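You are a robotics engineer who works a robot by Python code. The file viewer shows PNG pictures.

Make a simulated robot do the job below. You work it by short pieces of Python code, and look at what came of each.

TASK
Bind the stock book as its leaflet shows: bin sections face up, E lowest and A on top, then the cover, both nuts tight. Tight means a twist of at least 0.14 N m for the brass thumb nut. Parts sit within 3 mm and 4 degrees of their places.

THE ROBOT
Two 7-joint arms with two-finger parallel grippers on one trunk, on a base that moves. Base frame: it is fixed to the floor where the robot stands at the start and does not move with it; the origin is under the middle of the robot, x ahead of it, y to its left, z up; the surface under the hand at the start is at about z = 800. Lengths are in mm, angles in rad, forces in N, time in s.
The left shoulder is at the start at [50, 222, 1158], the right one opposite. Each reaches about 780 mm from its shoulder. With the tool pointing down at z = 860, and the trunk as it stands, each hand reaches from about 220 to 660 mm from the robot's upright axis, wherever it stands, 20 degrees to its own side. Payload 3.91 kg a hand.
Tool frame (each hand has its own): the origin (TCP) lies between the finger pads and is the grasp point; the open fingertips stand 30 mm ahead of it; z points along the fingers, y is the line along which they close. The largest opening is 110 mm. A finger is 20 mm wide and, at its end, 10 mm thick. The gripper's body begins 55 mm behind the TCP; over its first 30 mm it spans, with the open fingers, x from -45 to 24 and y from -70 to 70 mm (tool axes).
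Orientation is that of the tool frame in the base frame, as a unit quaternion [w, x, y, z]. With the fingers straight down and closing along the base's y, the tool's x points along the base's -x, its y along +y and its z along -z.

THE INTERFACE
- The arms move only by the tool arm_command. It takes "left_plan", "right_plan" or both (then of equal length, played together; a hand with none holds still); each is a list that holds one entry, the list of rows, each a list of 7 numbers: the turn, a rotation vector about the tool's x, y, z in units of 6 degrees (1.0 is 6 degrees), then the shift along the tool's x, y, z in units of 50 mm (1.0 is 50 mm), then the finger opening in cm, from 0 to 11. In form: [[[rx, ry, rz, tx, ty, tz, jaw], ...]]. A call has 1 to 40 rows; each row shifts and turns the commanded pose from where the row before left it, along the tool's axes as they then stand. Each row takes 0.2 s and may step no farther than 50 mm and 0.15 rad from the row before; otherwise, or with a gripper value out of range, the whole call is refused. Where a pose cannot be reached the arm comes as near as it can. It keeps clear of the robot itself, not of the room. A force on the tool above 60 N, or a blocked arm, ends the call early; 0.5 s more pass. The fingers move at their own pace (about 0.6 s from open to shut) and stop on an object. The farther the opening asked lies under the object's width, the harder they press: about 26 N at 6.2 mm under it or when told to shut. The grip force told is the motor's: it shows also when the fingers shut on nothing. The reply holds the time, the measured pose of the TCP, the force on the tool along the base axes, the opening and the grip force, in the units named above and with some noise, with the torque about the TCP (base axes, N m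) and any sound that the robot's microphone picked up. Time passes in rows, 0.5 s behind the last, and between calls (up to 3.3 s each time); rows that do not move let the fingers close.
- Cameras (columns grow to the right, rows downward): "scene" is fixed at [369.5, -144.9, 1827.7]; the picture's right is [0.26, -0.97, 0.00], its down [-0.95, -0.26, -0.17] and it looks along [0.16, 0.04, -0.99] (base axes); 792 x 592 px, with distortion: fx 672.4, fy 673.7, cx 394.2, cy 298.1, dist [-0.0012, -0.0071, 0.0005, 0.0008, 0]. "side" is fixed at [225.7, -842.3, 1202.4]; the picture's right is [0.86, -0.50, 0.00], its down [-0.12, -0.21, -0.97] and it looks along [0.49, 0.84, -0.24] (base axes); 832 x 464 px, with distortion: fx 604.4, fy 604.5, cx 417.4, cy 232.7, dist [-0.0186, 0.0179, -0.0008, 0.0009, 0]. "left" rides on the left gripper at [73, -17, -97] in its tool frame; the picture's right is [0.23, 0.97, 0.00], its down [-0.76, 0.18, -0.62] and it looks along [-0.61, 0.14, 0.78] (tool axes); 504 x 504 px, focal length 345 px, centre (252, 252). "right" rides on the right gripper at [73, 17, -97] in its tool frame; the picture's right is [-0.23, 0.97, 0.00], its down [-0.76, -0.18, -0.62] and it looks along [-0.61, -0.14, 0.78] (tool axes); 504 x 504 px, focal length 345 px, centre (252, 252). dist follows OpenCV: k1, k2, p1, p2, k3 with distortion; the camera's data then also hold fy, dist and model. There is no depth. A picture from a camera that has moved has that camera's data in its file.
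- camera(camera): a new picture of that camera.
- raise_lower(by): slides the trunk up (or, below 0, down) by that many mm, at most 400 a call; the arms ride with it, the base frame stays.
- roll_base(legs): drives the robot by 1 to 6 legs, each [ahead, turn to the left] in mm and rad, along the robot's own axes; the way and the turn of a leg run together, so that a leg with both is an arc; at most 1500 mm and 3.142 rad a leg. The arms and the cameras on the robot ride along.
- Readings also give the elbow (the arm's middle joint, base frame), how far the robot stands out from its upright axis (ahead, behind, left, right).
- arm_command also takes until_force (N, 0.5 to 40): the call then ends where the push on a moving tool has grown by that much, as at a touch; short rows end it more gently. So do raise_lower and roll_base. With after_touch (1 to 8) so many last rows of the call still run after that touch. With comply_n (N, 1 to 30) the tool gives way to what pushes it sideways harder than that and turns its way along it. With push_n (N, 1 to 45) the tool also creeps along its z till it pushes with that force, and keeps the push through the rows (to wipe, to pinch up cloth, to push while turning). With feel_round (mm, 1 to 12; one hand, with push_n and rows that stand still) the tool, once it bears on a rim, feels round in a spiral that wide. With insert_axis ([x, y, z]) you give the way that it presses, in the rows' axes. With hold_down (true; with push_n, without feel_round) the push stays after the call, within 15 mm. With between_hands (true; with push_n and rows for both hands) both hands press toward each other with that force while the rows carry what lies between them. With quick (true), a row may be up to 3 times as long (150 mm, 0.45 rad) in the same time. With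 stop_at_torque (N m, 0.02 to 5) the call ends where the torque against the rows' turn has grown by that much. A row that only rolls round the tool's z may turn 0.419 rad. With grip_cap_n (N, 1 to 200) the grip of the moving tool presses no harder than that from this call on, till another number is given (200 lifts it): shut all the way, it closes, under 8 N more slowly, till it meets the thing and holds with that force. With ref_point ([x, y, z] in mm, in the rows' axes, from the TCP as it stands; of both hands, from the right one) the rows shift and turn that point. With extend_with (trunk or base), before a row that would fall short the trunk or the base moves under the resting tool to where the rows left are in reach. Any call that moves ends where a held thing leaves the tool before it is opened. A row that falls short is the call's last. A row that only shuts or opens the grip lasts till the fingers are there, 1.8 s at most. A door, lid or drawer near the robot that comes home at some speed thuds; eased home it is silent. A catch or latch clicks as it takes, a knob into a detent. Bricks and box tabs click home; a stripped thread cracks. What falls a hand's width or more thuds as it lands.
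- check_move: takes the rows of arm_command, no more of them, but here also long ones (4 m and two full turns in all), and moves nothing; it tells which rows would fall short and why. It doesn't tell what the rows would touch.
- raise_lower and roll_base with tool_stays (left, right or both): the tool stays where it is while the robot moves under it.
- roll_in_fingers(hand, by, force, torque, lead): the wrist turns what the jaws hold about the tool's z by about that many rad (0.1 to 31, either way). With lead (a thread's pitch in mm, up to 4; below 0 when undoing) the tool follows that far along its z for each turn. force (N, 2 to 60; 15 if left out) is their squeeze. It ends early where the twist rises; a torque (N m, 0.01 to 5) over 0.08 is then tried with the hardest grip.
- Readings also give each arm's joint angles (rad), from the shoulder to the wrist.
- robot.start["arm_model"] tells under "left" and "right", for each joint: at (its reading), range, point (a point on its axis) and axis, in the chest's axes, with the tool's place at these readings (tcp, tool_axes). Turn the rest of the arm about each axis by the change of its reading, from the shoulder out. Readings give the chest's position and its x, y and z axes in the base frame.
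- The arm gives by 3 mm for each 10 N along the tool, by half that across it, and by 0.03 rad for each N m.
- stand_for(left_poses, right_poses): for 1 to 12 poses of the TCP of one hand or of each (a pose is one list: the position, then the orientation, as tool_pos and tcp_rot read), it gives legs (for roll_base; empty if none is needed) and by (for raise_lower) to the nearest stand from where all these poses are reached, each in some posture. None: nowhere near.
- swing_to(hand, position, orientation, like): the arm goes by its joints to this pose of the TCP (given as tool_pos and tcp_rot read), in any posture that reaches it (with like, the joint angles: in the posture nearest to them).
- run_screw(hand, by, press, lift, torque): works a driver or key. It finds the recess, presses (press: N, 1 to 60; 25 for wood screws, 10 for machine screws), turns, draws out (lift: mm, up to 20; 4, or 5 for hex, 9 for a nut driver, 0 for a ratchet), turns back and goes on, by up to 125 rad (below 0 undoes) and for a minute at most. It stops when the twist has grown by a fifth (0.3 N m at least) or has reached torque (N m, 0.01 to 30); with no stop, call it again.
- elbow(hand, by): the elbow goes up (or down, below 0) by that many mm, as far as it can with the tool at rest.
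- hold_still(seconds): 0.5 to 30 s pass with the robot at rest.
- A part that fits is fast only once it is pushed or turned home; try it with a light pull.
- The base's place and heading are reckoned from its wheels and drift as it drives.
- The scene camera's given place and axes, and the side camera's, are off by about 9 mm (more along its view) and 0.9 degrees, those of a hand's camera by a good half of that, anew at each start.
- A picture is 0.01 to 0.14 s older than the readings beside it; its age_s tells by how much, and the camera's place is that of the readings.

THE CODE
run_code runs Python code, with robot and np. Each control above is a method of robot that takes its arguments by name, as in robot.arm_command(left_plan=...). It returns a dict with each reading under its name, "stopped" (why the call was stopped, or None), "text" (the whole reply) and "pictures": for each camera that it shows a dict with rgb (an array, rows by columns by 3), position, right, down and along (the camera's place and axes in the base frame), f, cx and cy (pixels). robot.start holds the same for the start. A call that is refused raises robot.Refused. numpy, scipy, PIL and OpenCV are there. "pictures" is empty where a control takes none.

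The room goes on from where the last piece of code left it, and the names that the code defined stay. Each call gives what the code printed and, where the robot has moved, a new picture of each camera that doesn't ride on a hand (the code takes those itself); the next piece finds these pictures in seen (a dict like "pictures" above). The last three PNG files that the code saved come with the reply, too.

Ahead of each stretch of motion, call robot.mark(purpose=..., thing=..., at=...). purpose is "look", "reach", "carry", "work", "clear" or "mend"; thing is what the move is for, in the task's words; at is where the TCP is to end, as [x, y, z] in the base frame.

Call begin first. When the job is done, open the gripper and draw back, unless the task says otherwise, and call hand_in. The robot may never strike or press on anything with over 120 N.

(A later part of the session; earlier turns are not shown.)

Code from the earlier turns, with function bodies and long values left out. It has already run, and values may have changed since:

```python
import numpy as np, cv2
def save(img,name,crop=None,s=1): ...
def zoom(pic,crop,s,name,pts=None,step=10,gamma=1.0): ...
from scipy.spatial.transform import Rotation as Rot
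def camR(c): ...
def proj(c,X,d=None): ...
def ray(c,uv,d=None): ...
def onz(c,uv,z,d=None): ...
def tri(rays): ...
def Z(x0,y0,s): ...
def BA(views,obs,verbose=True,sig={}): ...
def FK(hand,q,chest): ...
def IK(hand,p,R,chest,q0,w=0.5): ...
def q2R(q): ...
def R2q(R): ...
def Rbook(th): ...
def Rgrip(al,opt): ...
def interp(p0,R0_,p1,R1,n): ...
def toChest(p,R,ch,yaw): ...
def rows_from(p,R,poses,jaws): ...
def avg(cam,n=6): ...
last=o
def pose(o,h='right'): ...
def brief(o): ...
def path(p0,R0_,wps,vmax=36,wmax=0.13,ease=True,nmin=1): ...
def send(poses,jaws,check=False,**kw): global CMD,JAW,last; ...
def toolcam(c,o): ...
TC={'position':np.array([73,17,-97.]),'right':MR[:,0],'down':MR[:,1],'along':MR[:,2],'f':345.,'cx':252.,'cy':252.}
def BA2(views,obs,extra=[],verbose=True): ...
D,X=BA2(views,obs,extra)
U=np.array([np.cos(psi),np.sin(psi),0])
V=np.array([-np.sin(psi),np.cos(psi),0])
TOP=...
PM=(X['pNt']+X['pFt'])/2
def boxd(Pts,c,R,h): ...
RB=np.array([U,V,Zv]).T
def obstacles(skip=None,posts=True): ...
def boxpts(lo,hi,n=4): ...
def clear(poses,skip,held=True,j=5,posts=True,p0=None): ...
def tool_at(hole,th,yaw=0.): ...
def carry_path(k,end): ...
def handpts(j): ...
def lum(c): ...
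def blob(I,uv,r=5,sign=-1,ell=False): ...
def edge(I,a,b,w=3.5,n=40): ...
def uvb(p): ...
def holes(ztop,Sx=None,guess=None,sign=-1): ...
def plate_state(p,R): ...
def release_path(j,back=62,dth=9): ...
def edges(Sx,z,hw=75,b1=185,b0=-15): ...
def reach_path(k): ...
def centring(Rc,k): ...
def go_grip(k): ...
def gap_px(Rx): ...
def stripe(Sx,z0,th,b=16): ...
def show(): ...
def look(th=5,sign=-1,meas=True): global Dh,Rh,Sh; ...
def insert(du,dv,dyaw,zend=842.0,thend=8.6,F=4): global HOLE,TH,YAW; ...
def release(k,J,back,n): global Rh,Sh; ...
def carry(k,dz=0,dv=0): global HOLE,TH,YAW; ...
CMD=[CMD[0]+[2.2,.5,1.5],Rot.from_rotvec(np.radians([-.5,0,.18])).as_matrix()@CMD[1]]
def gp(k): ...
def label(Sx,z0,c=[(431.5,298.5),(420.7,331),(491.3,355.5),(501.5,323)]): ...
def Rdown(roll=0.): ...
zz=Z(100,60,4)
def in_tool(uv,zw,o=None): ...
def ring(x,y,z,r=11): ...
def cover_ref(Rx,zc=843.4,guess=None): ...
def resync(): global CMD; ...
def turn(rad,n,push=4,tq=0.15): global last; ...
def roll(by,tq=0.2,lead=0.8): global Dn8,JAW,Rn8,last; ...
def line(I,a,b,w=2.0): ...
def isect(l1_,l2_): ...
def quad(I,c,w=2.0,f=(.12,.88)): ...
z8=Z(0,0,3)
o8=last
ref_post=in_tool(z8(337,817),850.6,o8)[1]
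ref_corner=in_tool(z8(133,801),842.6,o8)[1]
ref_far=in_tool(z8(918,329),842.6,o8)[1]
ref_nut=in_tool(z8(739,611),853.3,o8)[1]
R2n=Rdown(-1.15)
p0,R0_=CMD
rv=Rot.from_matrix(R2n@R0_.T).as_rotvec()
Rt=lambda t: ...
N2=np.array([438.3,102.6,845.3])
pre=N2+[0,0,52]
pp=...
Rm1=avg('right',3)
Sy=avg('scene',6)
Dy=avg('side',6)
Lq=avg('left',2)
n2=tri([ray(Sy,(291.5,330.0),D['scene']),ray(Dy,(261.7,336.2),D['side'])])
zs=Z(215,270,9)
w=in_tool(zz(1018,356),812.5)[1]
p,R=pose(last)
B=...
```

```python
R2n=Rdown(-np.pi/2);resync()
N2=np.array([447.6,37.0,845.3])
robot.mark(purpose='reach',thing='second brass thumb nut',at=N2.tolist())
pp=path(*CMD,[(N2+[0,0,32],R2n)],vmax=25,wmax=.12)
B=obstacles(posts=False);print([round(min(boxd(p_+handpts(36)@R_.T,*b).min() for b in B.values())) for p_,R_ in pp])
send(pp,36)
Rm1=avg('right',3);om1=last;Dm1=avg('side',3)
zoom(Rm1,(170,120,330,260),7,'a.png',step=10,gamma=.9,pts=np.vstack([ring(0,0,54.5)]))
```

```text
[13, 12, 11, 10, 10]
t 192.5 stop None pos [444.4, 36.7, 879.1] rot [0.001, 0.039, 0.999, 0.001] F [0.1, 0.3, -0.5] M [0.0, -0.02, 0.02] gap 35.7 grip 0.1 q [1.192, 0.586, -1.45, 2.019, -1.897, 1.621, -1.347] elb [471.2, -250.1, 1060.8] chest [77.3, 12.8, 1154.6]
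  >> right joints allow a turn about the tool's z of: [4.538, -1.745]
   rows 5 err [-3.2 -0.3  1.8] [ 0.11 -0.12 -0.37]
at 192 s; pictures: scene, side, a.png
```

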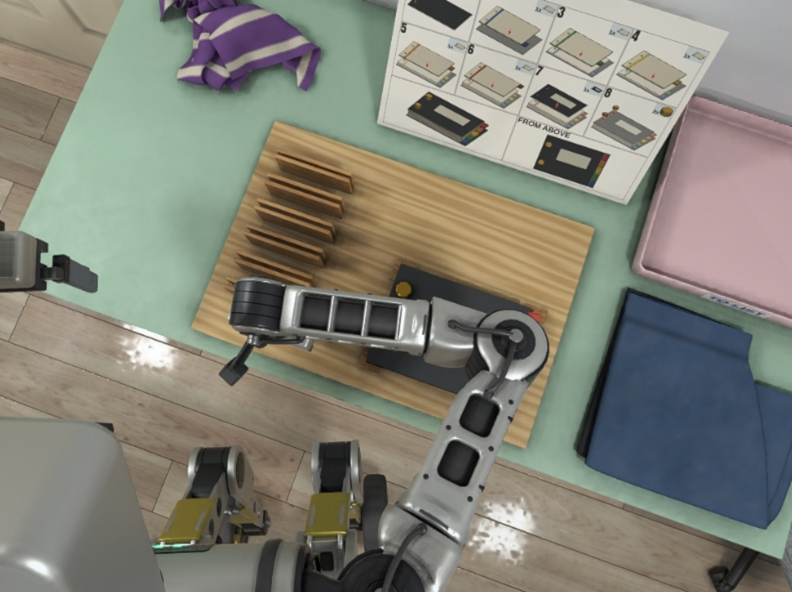

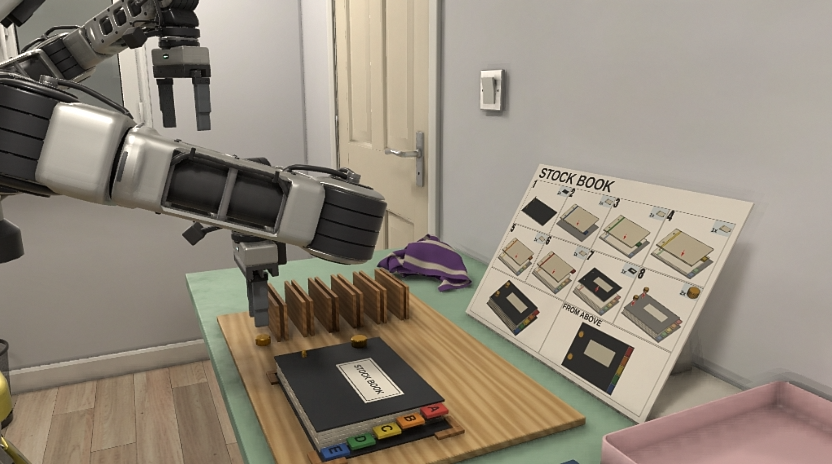

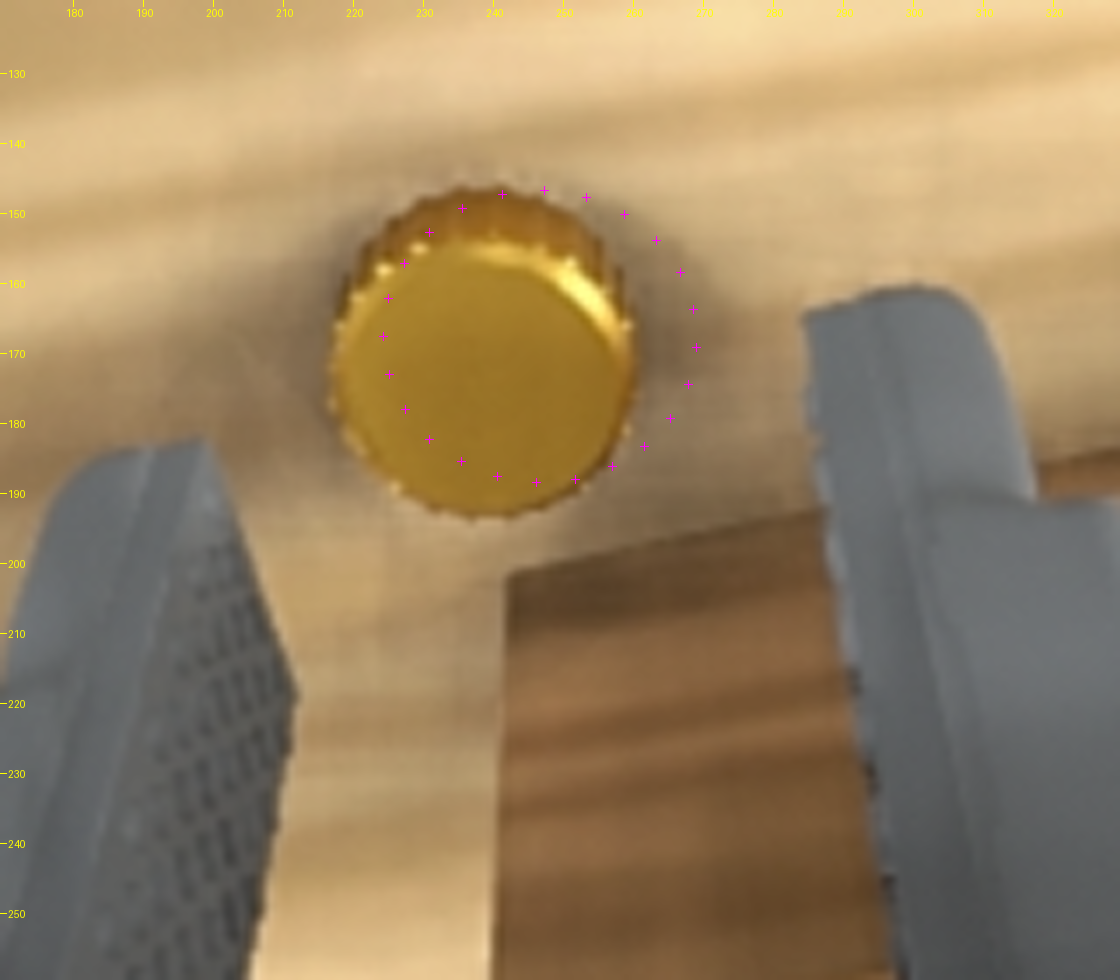

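```python
z7=Z(170,120,7);q,w=in_tool(z7(481,380),823.2);print(q,w,'dia',np.linalg.norm(in_tool(z7(326,375),822)[0]-in_tool(z7(638,368),822)[0]))
p,R=pose(last);d=R@np.r_[q[:2],0];d[2]=0
c0=CMD[0].copy();tg=c0+d+[0,0,-(q[2]-22.3)]
send(path(*CMD,[(c0+d+[0,0,-17],R2n),(tg,R2n)],vmax=14),36)
Rm2=avg('right',3)
zoom(Rm2,(170,140,330,280),7,'a.png',step=10,gamma=.9,pts=np.vstack([ring(0,0,22),ring(0,0,32.2)[[0,1,2,3,4,20,21,22,23]]]))
```

```text
[-2.49 -4.99 55.89] [446.61  31.64 823.2 ] dia 22.521338800443765
t 193.7 stop None pos [449.6, 33.4, 844.8] rot [0.001, 0.039, 0.999, 0.0] F [0.5, 0.3, 0.2] M [-0.01, 0.02, 0.02] gap 35.7 grip 0.0 q [1.134, 0.595, -1.496, 1.976, -1.97, 1.553, -1.382] elb [462.8, -252.8, 1047.4] chest [77.3, 12.7, 1154.6]
  >> right joints allow a turn about the tool's z of: [4.712, -1.745]
   rows 4 err [-0.09  1.57  1.09] [-0.   -0.11 -0.37]
at 194 s; pictures: scene, side, a.png
```

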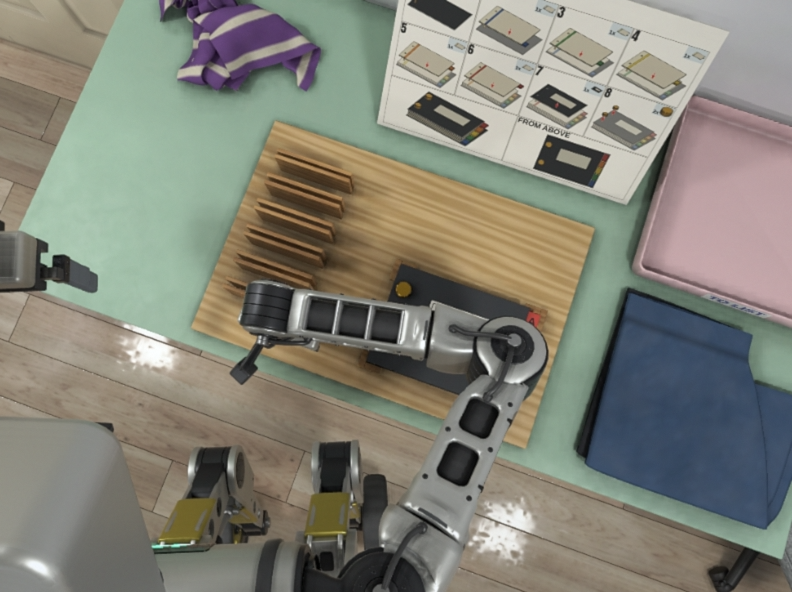

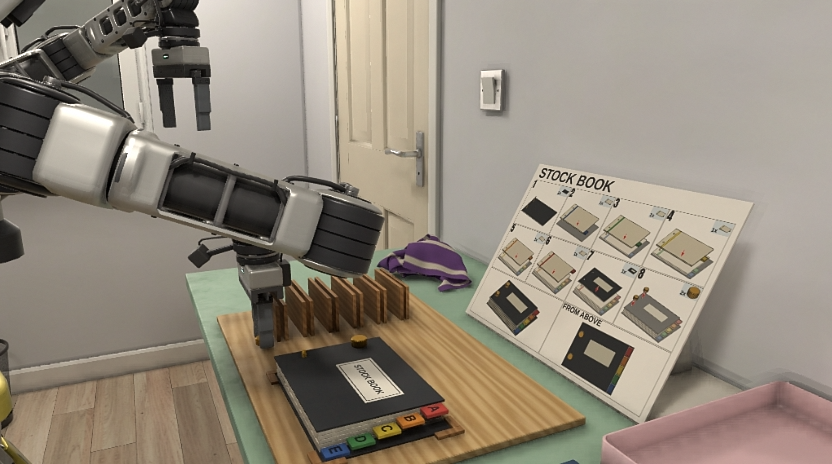

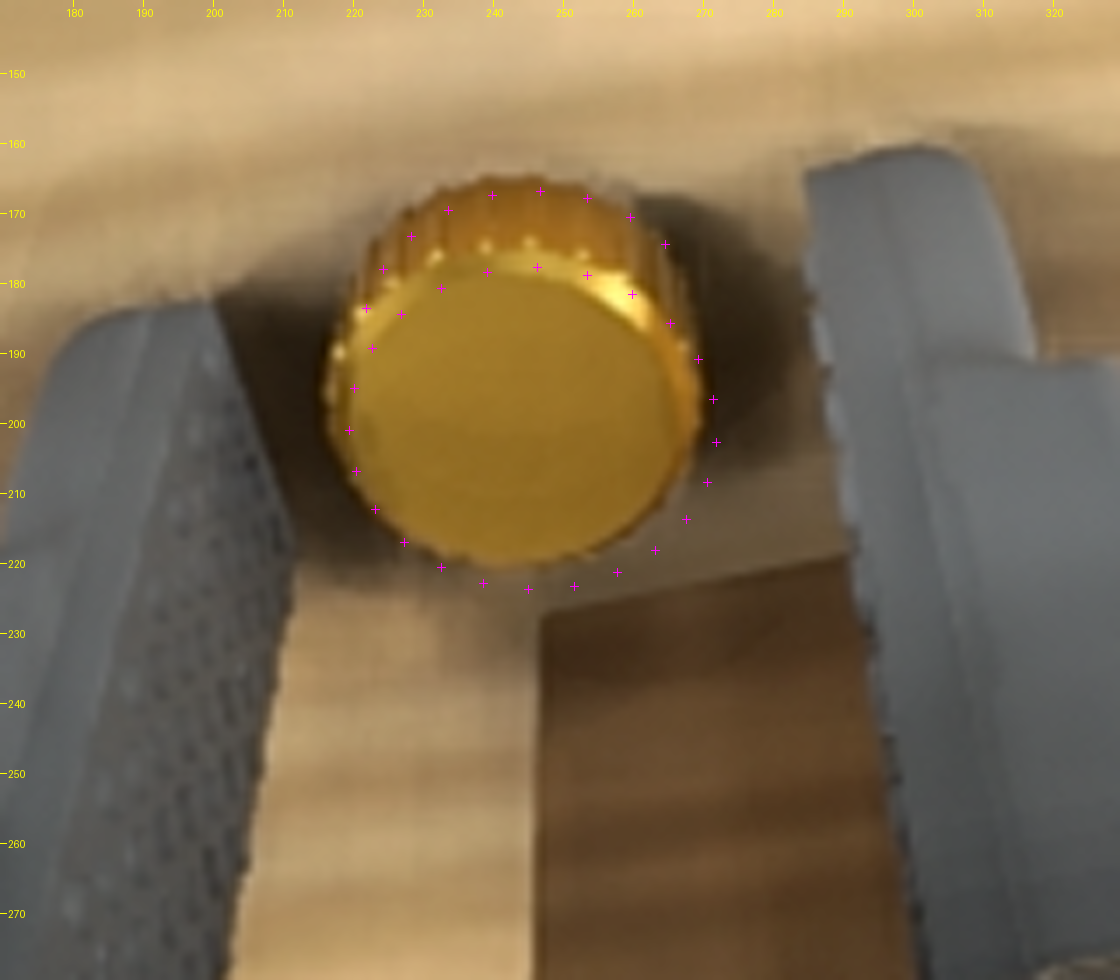

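```python
t_=(CMD[0]+R2n@np.array([1.5,-.5,0])+[0,0,.5],R2n);send([t_,t_],[36,0])
assert 18<last['right_finger_gap']<23
Rm3=avg('right',3)
zoom(Rm3,(170,140,330,280),5,'b.png',step=10,gamma=.9,pts=np.vstack([ring(0,0,22),ring(0,0,32.2)[[0,1,2,3,4,20,21,22,23]]]))
c0=CMD[0].copy();pm=pose(last)[0]
hovm=np.array([468.4,-104.6,890.5]);hov=c0+hovm-pm
pp=path(*CMD,[(c0+[0,0,28]-5*V,R2n),(c0+(hov-c0)*[.2,.4,0]+[0,0,52],R2n),(c0+(hov-c0)*[.85,.85,0]+[0,0,53],R2n),(hov,R2n)],vmax=26)
B=obstacles(posts=False);B['book']=(np.r_[(PM-85*V)[:2],829],RB,np.array([78,103,14.5]))
print([round(min(boxd(p_+handpts(22)@R_.T,*b).min() for b in B.values())) for p_,R_ in pp])
robot.mark(purpose='carry',thing='second brass thumb nut',at=hovm.tolist())
send(pp,0)
Rm4=avg('right',3);om4=last;Dm4=avg('side',5)
zoom(Rm4,(100,20,420,320),4,'a.png',step=20,gamma=.8,pts=np.vstack([ring(0,0,22),ring(0,0,32.2)[[0,1,2,3,4,20,21,22,23]]]))
zoom(Dm4,(275,310,335,365),16,'c.png',step=5,gamma=.7)
```

```text
t 194.4 stop None pos [448.1, 32.5, 845.0] rot [0.001, 0.039, 0.999, 0.0] F [-0.4, 0.3, 0.1] M [0.02, 0.01, -0.02] gap 21.0 grip 25.7 q [1.136, 0.597, -1.496, 1.984, -1.969, 1.557, -1.375] elb [462.5, -257.7, 1048.8] chest [77.3, 12.7, 1154.6]
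  >> right joints allow a turn about the tool's z of: [4.712, -1.745]
   rows 2 err [-0.06  1.06  0.79] [-0.   -0.11 -0.37]
[10, 9, 7, 28, 28, 24, 21, 16]
t 196.4 stop None pos [467.1, -103.9, 890.4] rot [0.001, 0.039, 0.999, 0.001] F [-0.2, 0.2, -0.3] M [0.0, 0.0, -0.01] gap 21.0 grip 26.6 q [1.155, 1.107, -1.391, 2.229, -1.834, 1.529, -1.641] elb [407.1, -386.8, 1097.0] chest [77.3, 12.6, 1154.6]
  >> right joints allow a turn about the tool's z of: [4.712, -1.396]
   rows 8 err [-1.36  1.76  0.69] [ 0.11 -0.12 -0.37]
at 196 s; pictures: scene, side, b.png, a.png, c.png
```

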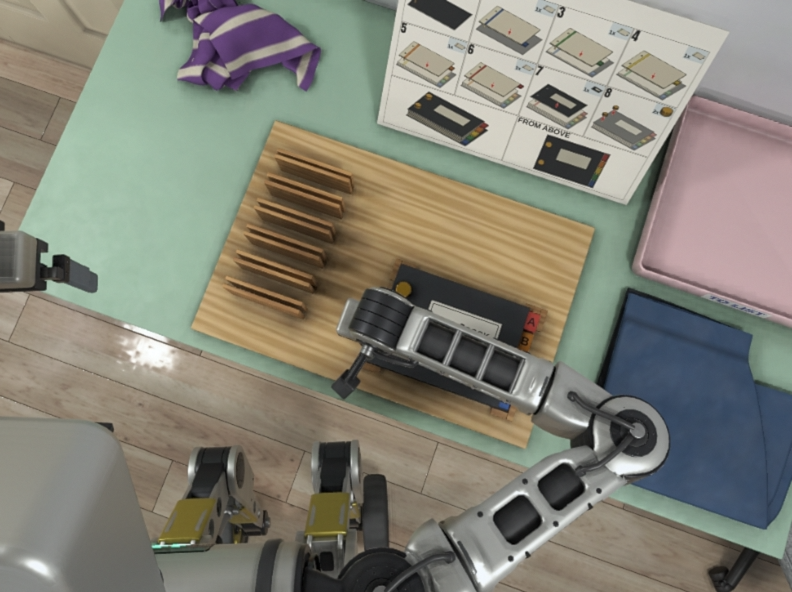

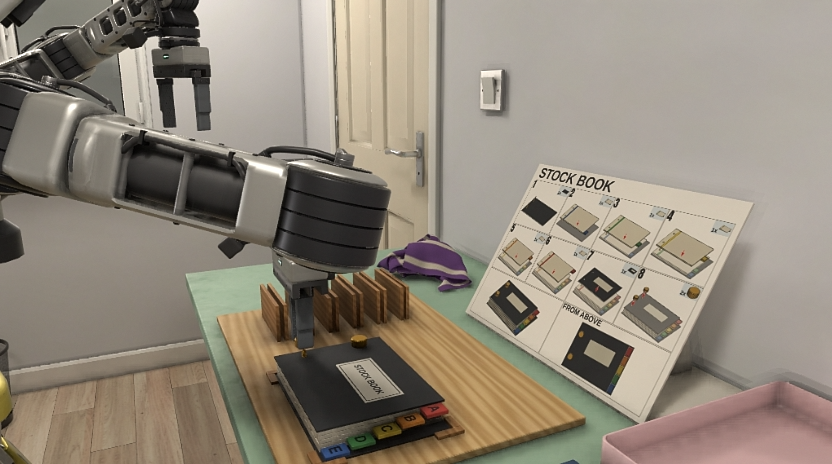

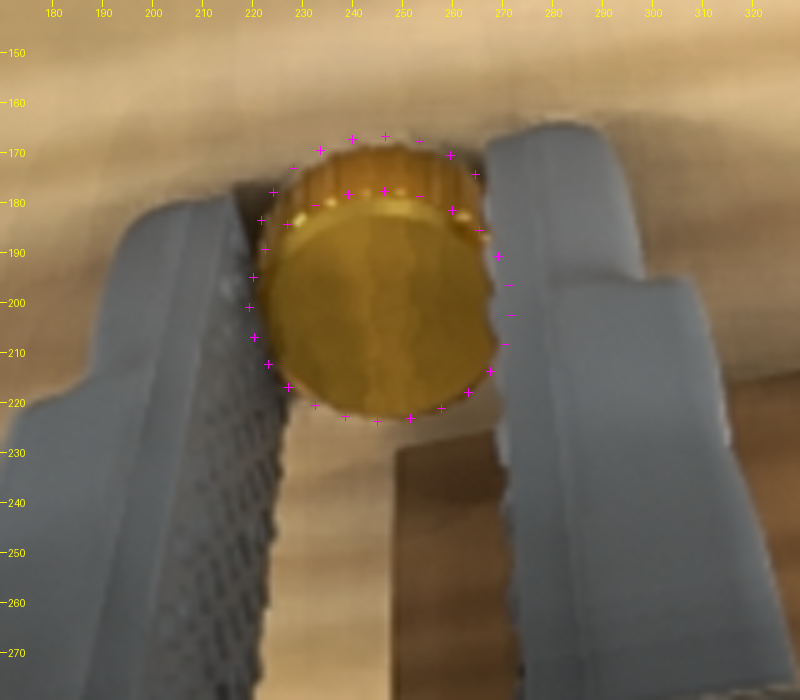

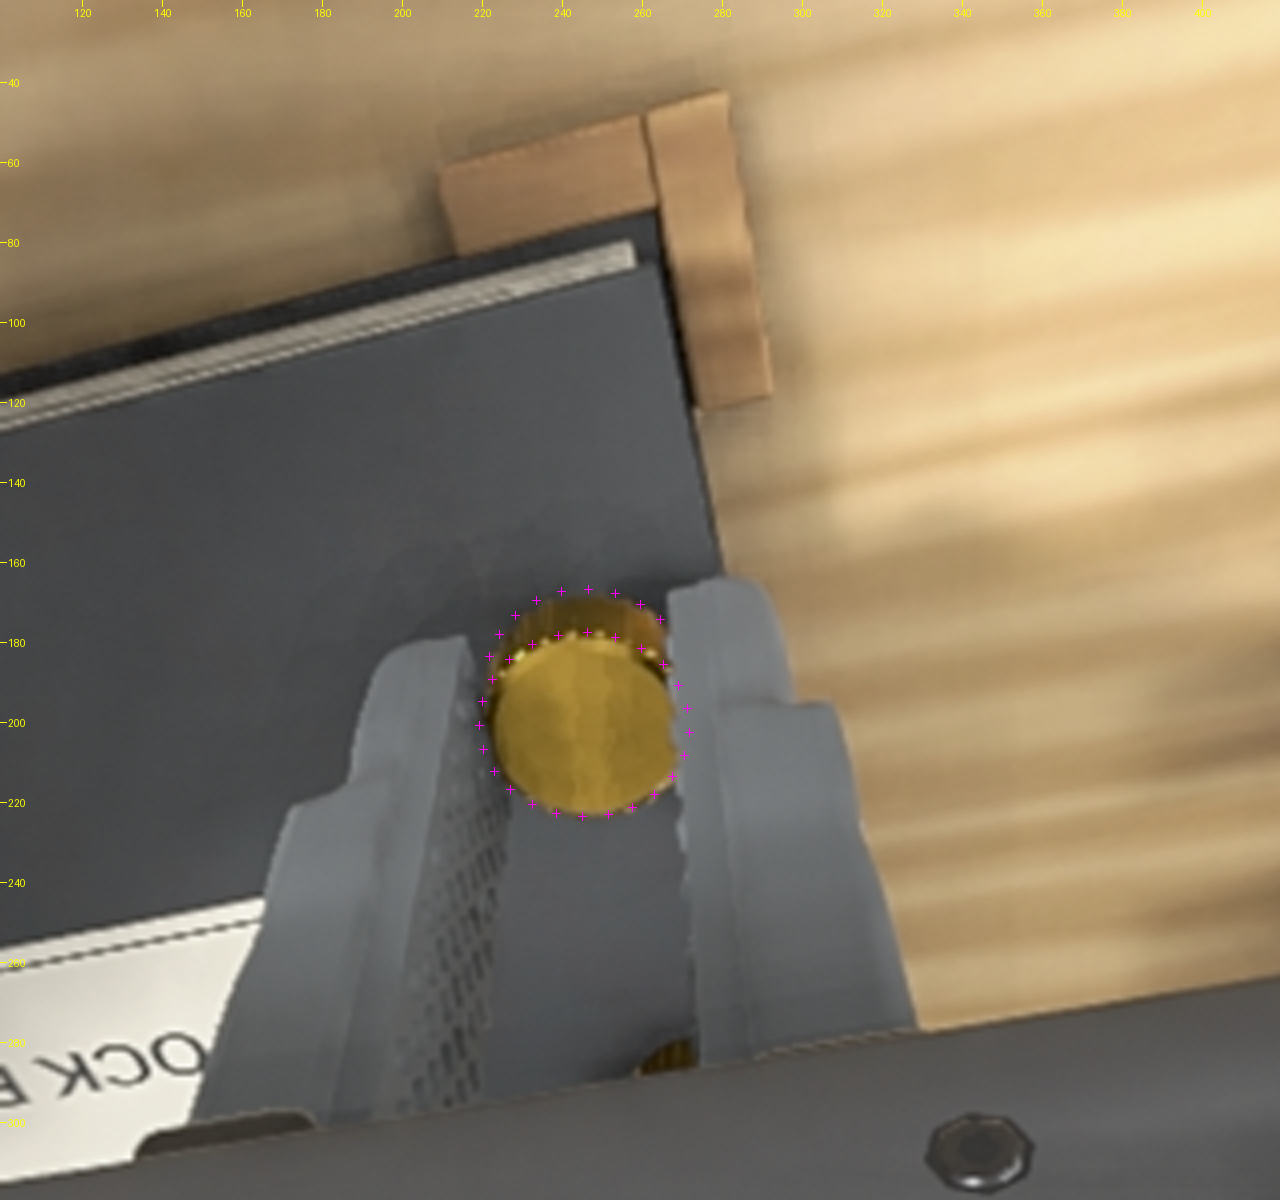

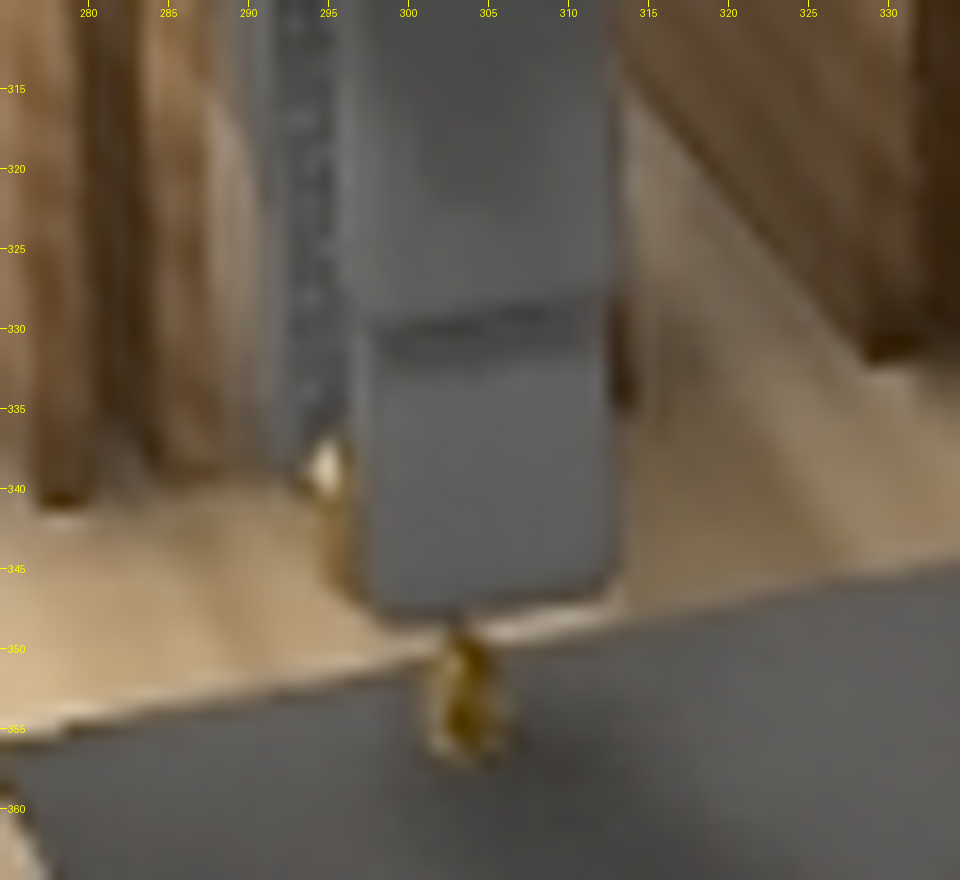

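```python
z5=Z(100,20,4);p,R=pose(last)
for dzz in (-1,0,1):
    c=in_tool(z5(658,262),842.6+dzz)[1];b=in_tool(z5(655,208),815.2+dzz)[1];lab=in_tool(z5(0,948),842.6+dzz)[1]
    print(dzz,'post - tool (u,v): cover',uvb(c)-uvb(p)+[37.5,-18],'base',uvb(b)-uvb(p)+[37.5,-18],'label near edge',uvb(lab)-uvb(p)+[-30.3,0])
for dzz in (0,-1,-2,-3):
    a=in_tool(z8(337,817),850.6+dzz,o8)[1];c=in_tool(z8(133,801),842.2+dzz,o8)[1];f=in_tool(z8(918,329),842.2+dzz,o8)[1];print(dzz,uvb(c)-uvb(a),np.linalg.norm(c-f))
fp=np.array([p+R@np.array(t) for t in [(9.6,-20.5,29.6),(-9.6,-20.5,29.6),(9.6,20.5,29.6),(0,0,32)]])
print(proj(Dm4,fp-[0,0,1.5],D['side']),proj(Dm4,X['pNt'],D['side']))
```

```text
-1 post - tool (u,v): cover [ 1.21 -1.54] base [ 1.57 -1.17] label near edge [  0.2  -94.03]
0 post - tool (u,v): cover [ 0.99 -1.52] base [ 1.38 -1.16] label near edge [ -0.47 -93.29]
1 post - tool (u,v): cover [ 0.76 -1.5 ] base [ 1.18 -1.14] label near edge [ -1.13 -92.55]
0 [-35.94  17.1 ] 152.12159709620028
-1 [-36.14  17.26] 153.23691774157425
-2 [-36.35  17.41] 154.35223838694822
-3 [-36.56  17.57] 155.46755903232216
[[300.1  349.91]
 [314.25 347.29]
 [292.54 338.49]
 [303.3  344.45]] [[303.72 349.82]]
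at 196 s; pictures: none, as the robot has not moved
```

```python
c0=CMD[0]+1.2*U-1.3*V
send([(c0+[0,0,-d],R2n) for d in (2,6,9,12)],0,until_force=4)
Rm5=avg('right',3);om5=last;Dm5=avg('side',5)
zoom(Rm5,(100,20,420,320),4,'a.png',step=20,gamma=.8,pts=np.vstack([ring(0,0,22),ring(0,0,32.2)[[0,1,2,3,4,20,21,22,23]]]))
zoom(Dm5,(275,310,335,365),16,'c.png',step=5,gamma=.7)
```

```text
t 198.0 stop stopped in row 4 (right hand): the force on the tool changed by as much as was asked; the commanded pose now lies on the row's line, as far along as the tool got pos [467.7, -104.4, 880.4] rot [0.001, 0.039, 0.999, 0.0] F [-0.9, -1.0, -0.3] M [-0.01, 0.04, 0.0] gap 21.0 grip 26.5 q [1.136, 1.101, -1.403, 2.215, -1.859, 1.511, -1.646] elb [404.5, -383.4, 1090.7] chest [77.3, 12.7, 1154.5]
  >> right joints allow a turn about the tool's z of: [4.712, -1.396]
  >> stopped in row 4 (right hand): the force on the tool changed by as much as was asked; the commanded pose now lies on the row's line, as far along as the tool got
   rows 4 err [-1.86  2.64  2.69] [-0.   -0.11 -0.37]
at 198 s; pictures: scene, side, a.png, c.png
```

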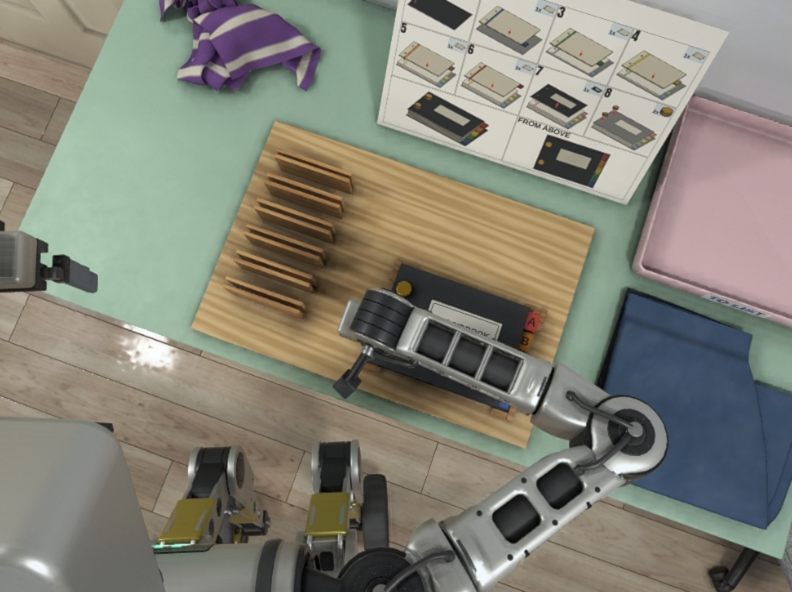

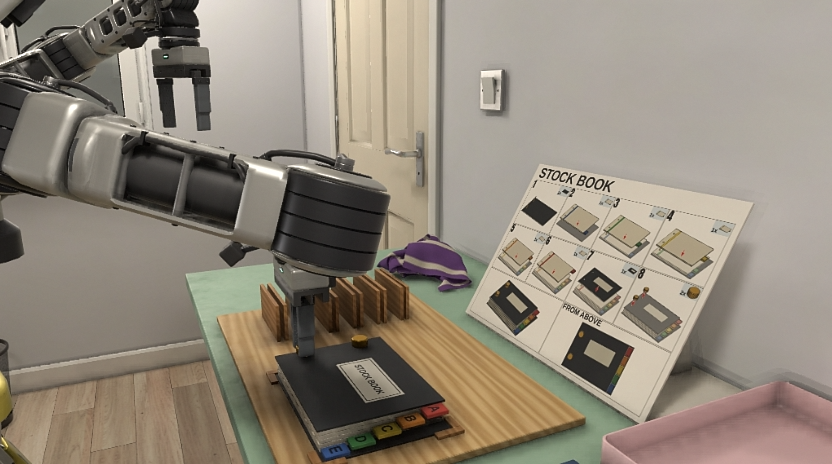

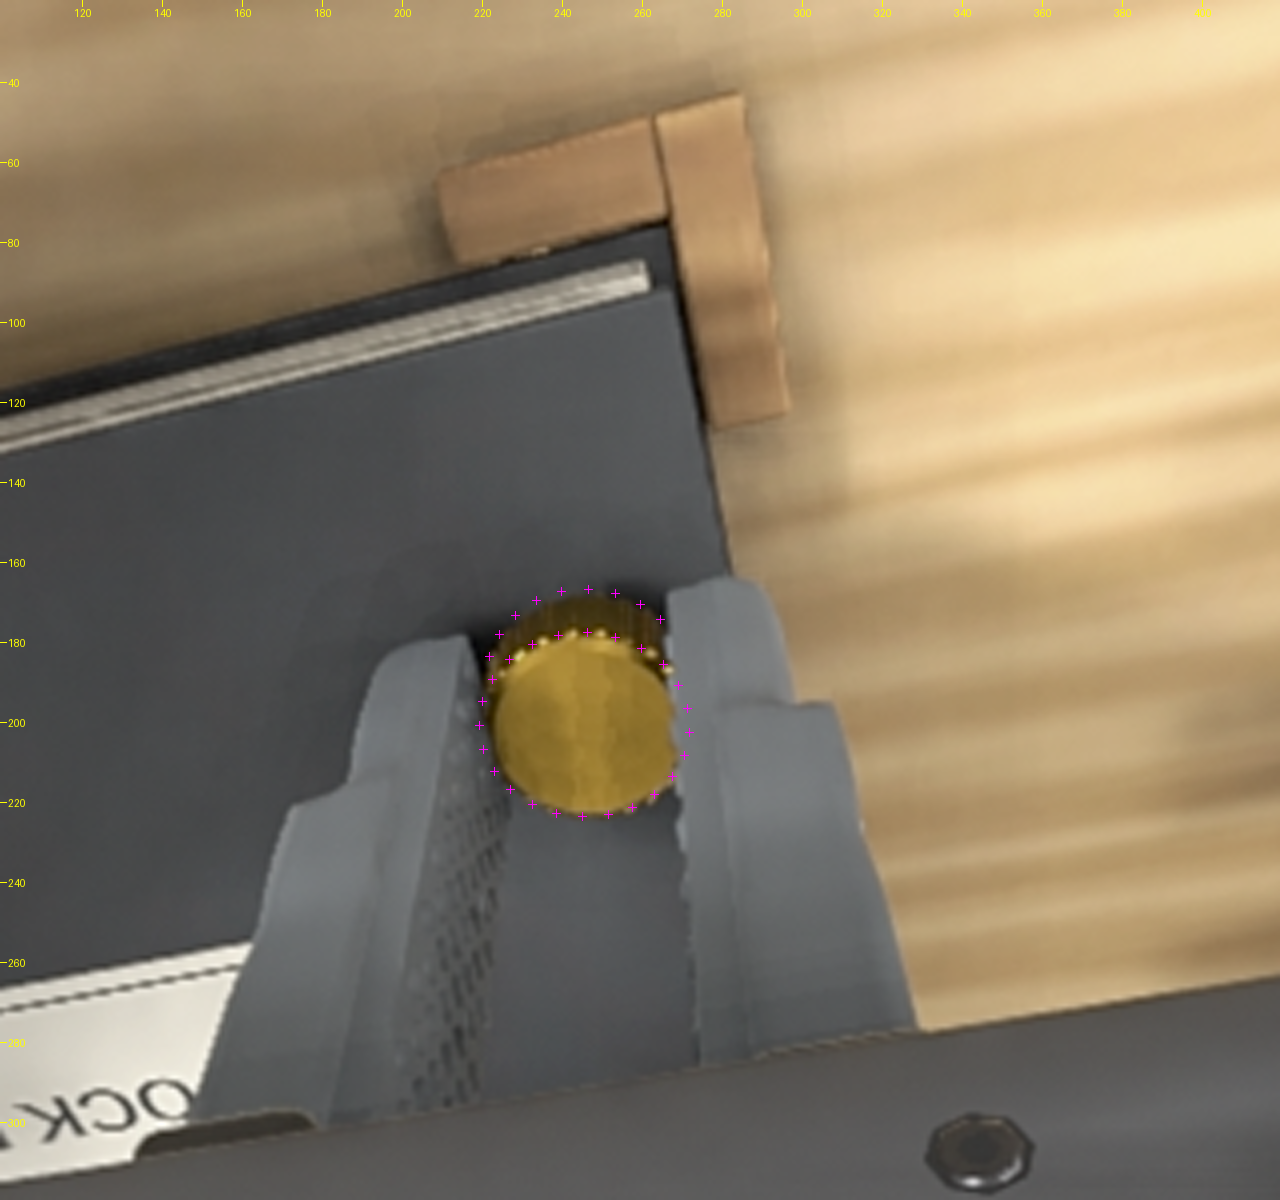

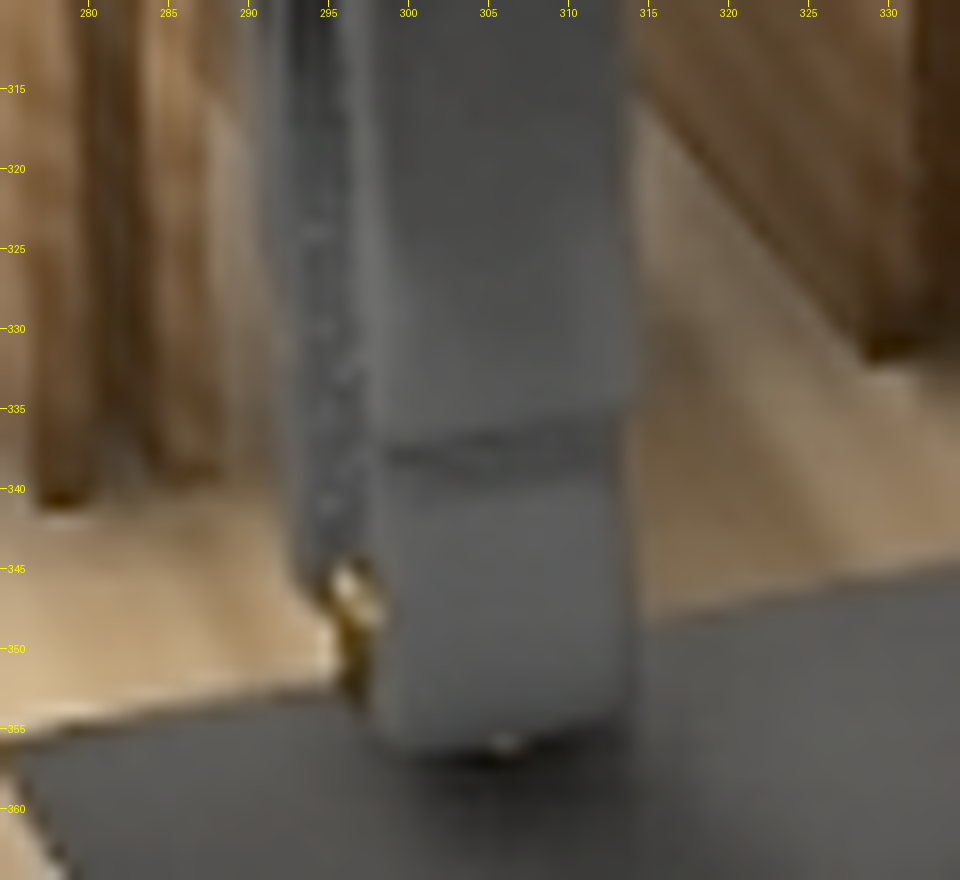

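```python
robot.mark(purpose='work',thing='second brass thumb nut',at=(pose(last)[0]-[0,0,6]).tolist())
turn(4.3,12,push=3)
Rm6=avg('right',3);Dm6=avg('side',5)
zoom(Rm6,(120,100,380,320),3,'c.png',step=20,gamma=.8,pts=np.vstack([ring(0,0,22),ring(0,0,32.2)[[0,1,2,3,4,20,21,22,23]]]))
zoom(Dm6,(275,310,335,365),12,'b.png',step=5,gamma=.7)
```

```text
t 200.8 stop None pos [469.3, -105.6, 880.5] rot [0.002, 0.815, -0.579, 0.003] F [0.6, -1.6, 3.4] M [-0.07, 0.06, -0.01] gap 21.0 grip 26.4 q [0.798, 1.04, -1.014, 2.213, -1.95, 1.681, 2.592] elb [388.1, -380.2, 1047.1] chest [77.1, 12.6, 1154.6]
  >> right joints allow a turn about the tool's z of: [0.349, -5.585]
at 201 s; pictures: scene, side, c.png, b.png
```

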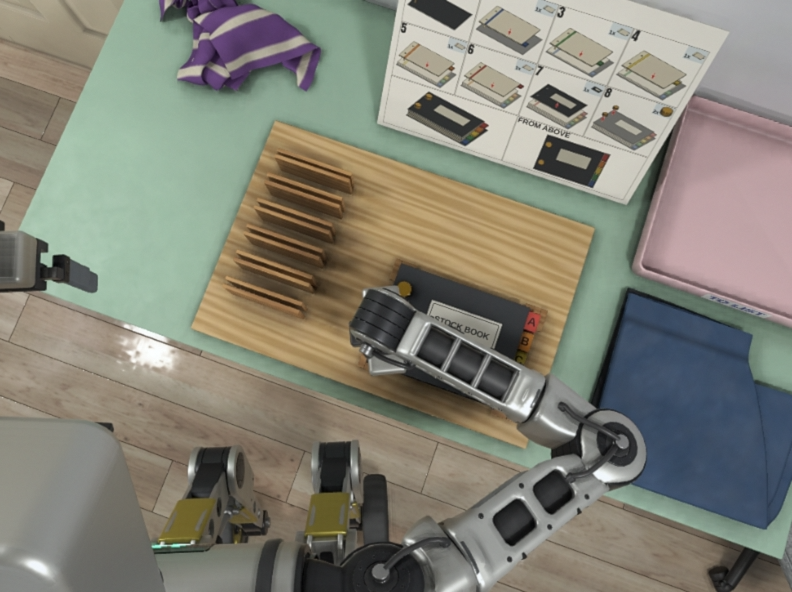

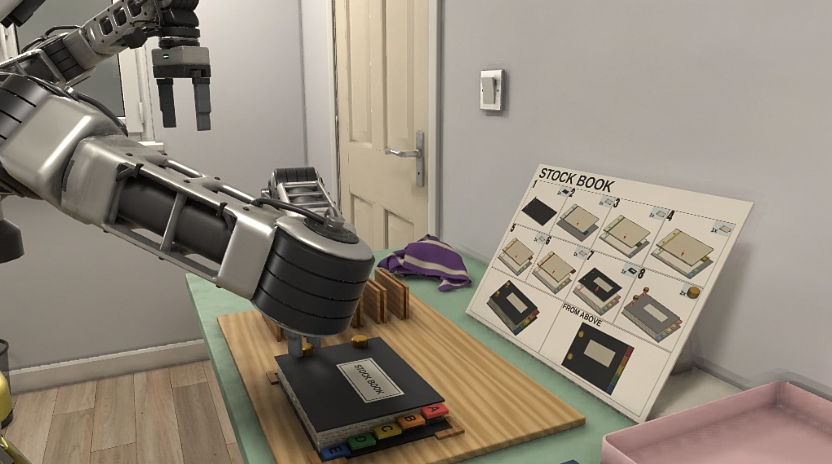

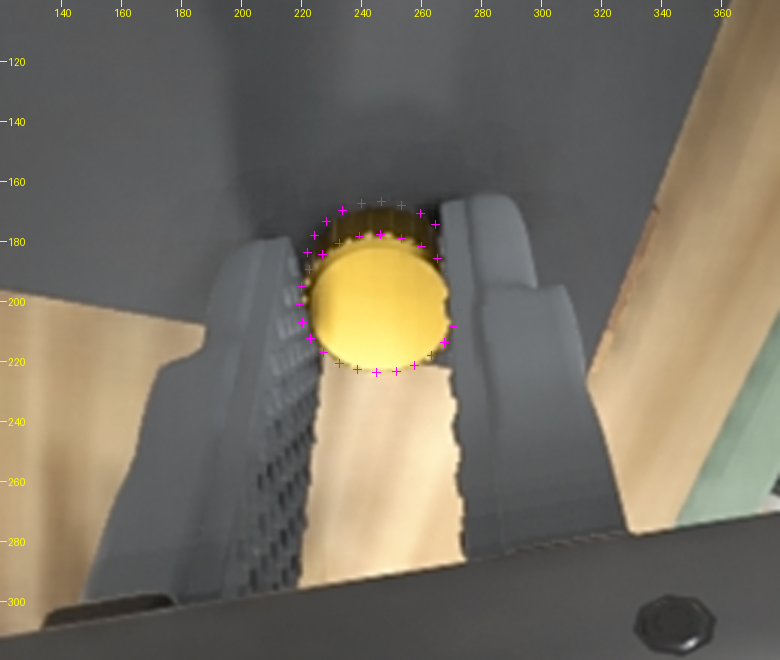

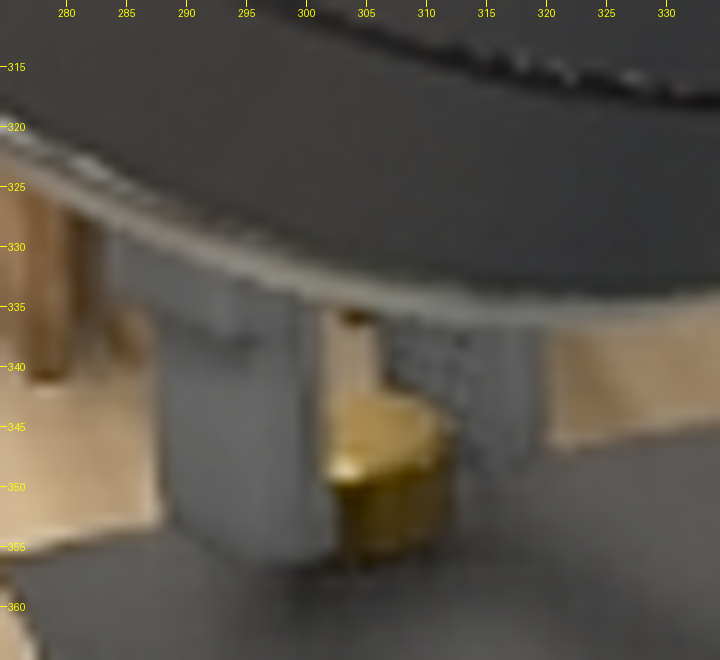

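```python
roll(31)
```

```text
t 262.0 stop None pos [468.5, -104.8, 876.5] rot [0.005, 0.757, -0.653, 0.003] F [-0.1, -0.3, 0.1] M [0.02, 0.01, 0.02] gap 32.9 grip 0.0 q [0.513, 0.883, -0.67, 2.199, -2.084, 1.883, 2.679] elb [366.4, -360.1, 990.9] chest [76.6, 11.3, 1155.7]
  >> right_mean force: [-0.13, -0.06, -0.21]
  >> fingers rolled: 19.024
  >> strokes: 7
at 262 s; pictures: scene, side, a.png, b.png
```

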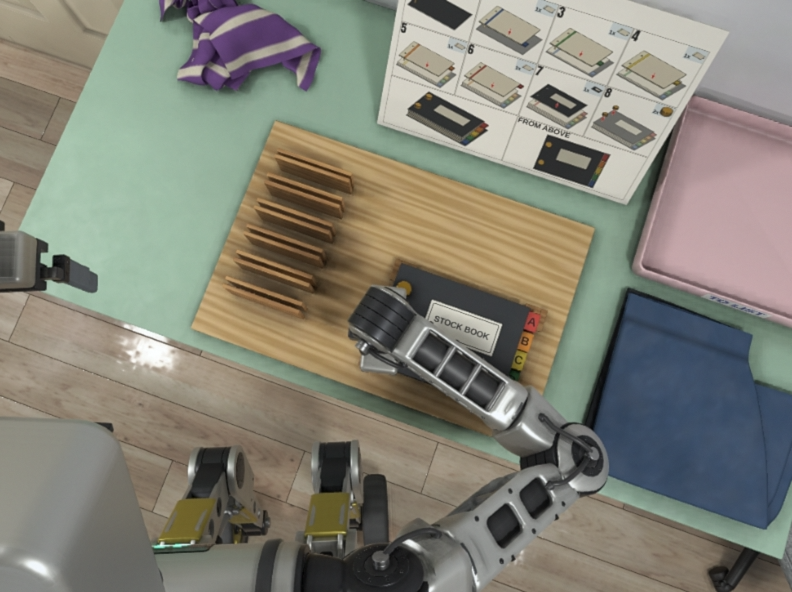

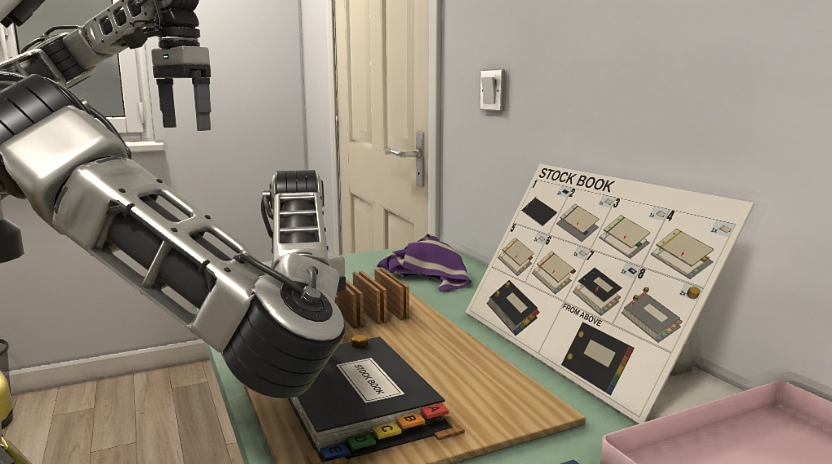

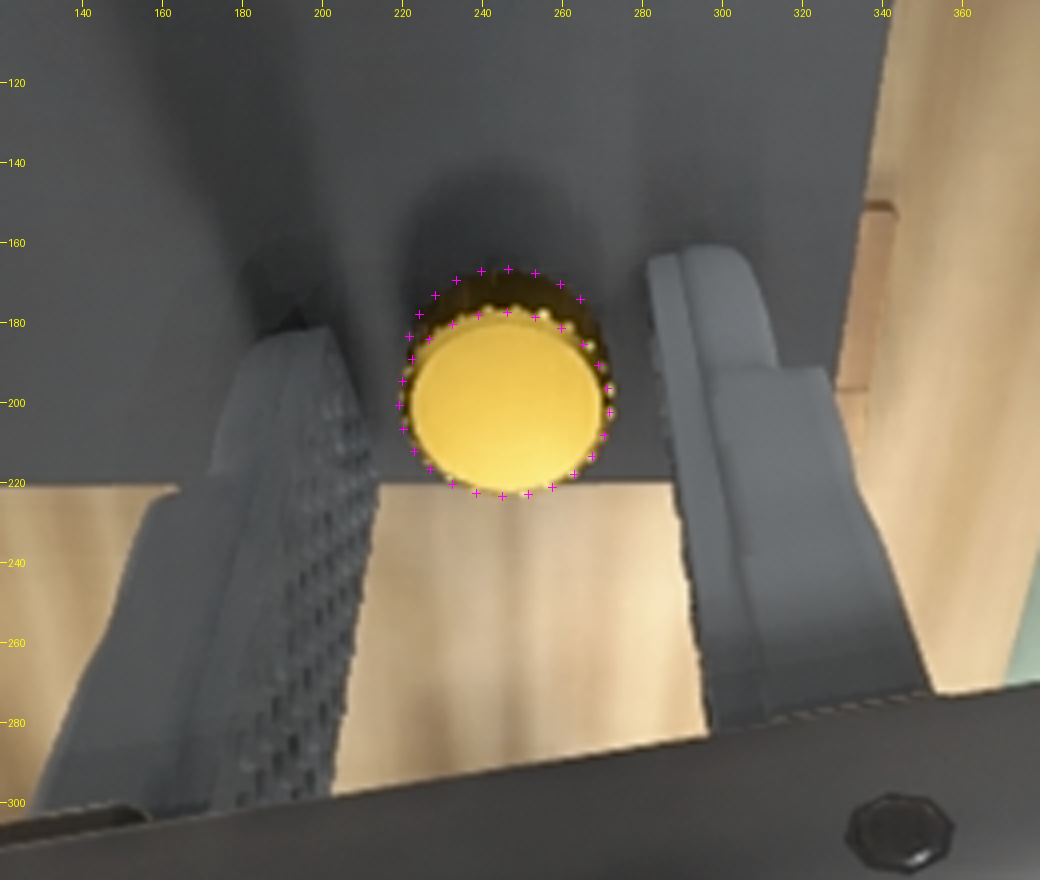

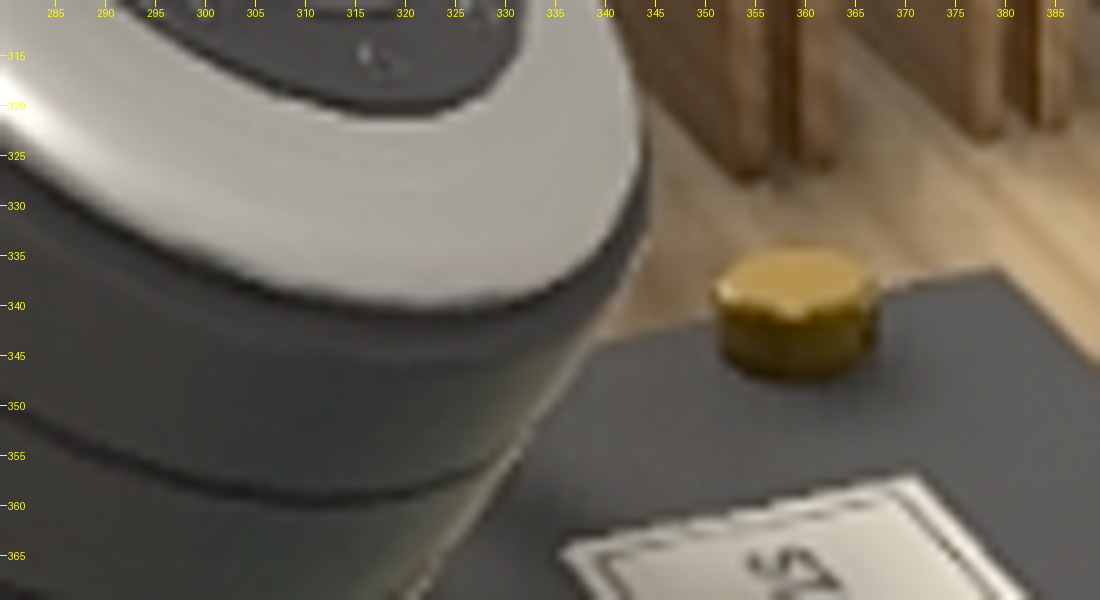

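```python
roll(12)
```

```text
t 282.6 stop the twist at the wrist rose to the torque asked for pos [468.9, -104.1, 876.0] rot [0.006, 0.999, -0.033, 0.0] F [0.6, -0.3, -0.2] M [-0.04, 0.02, -0.01] gap 34.0 grip 0.0 q [0.648, 0.97, -0.846, 2.201, -2.016, 1.773, 1.381] elb [378.7, -376.5, 1019.0] chest [76.6, 11.3, 1155.7]
  >> right_mean force: [-0.09, 0.12, -0.06]
  >> fingers rolled: 1.902
  >> strokes: 3
  >> stopped: the twist at the wrist rose to the torque asked for
at 283 s; pictures: scene, side, a.png, b.png
```

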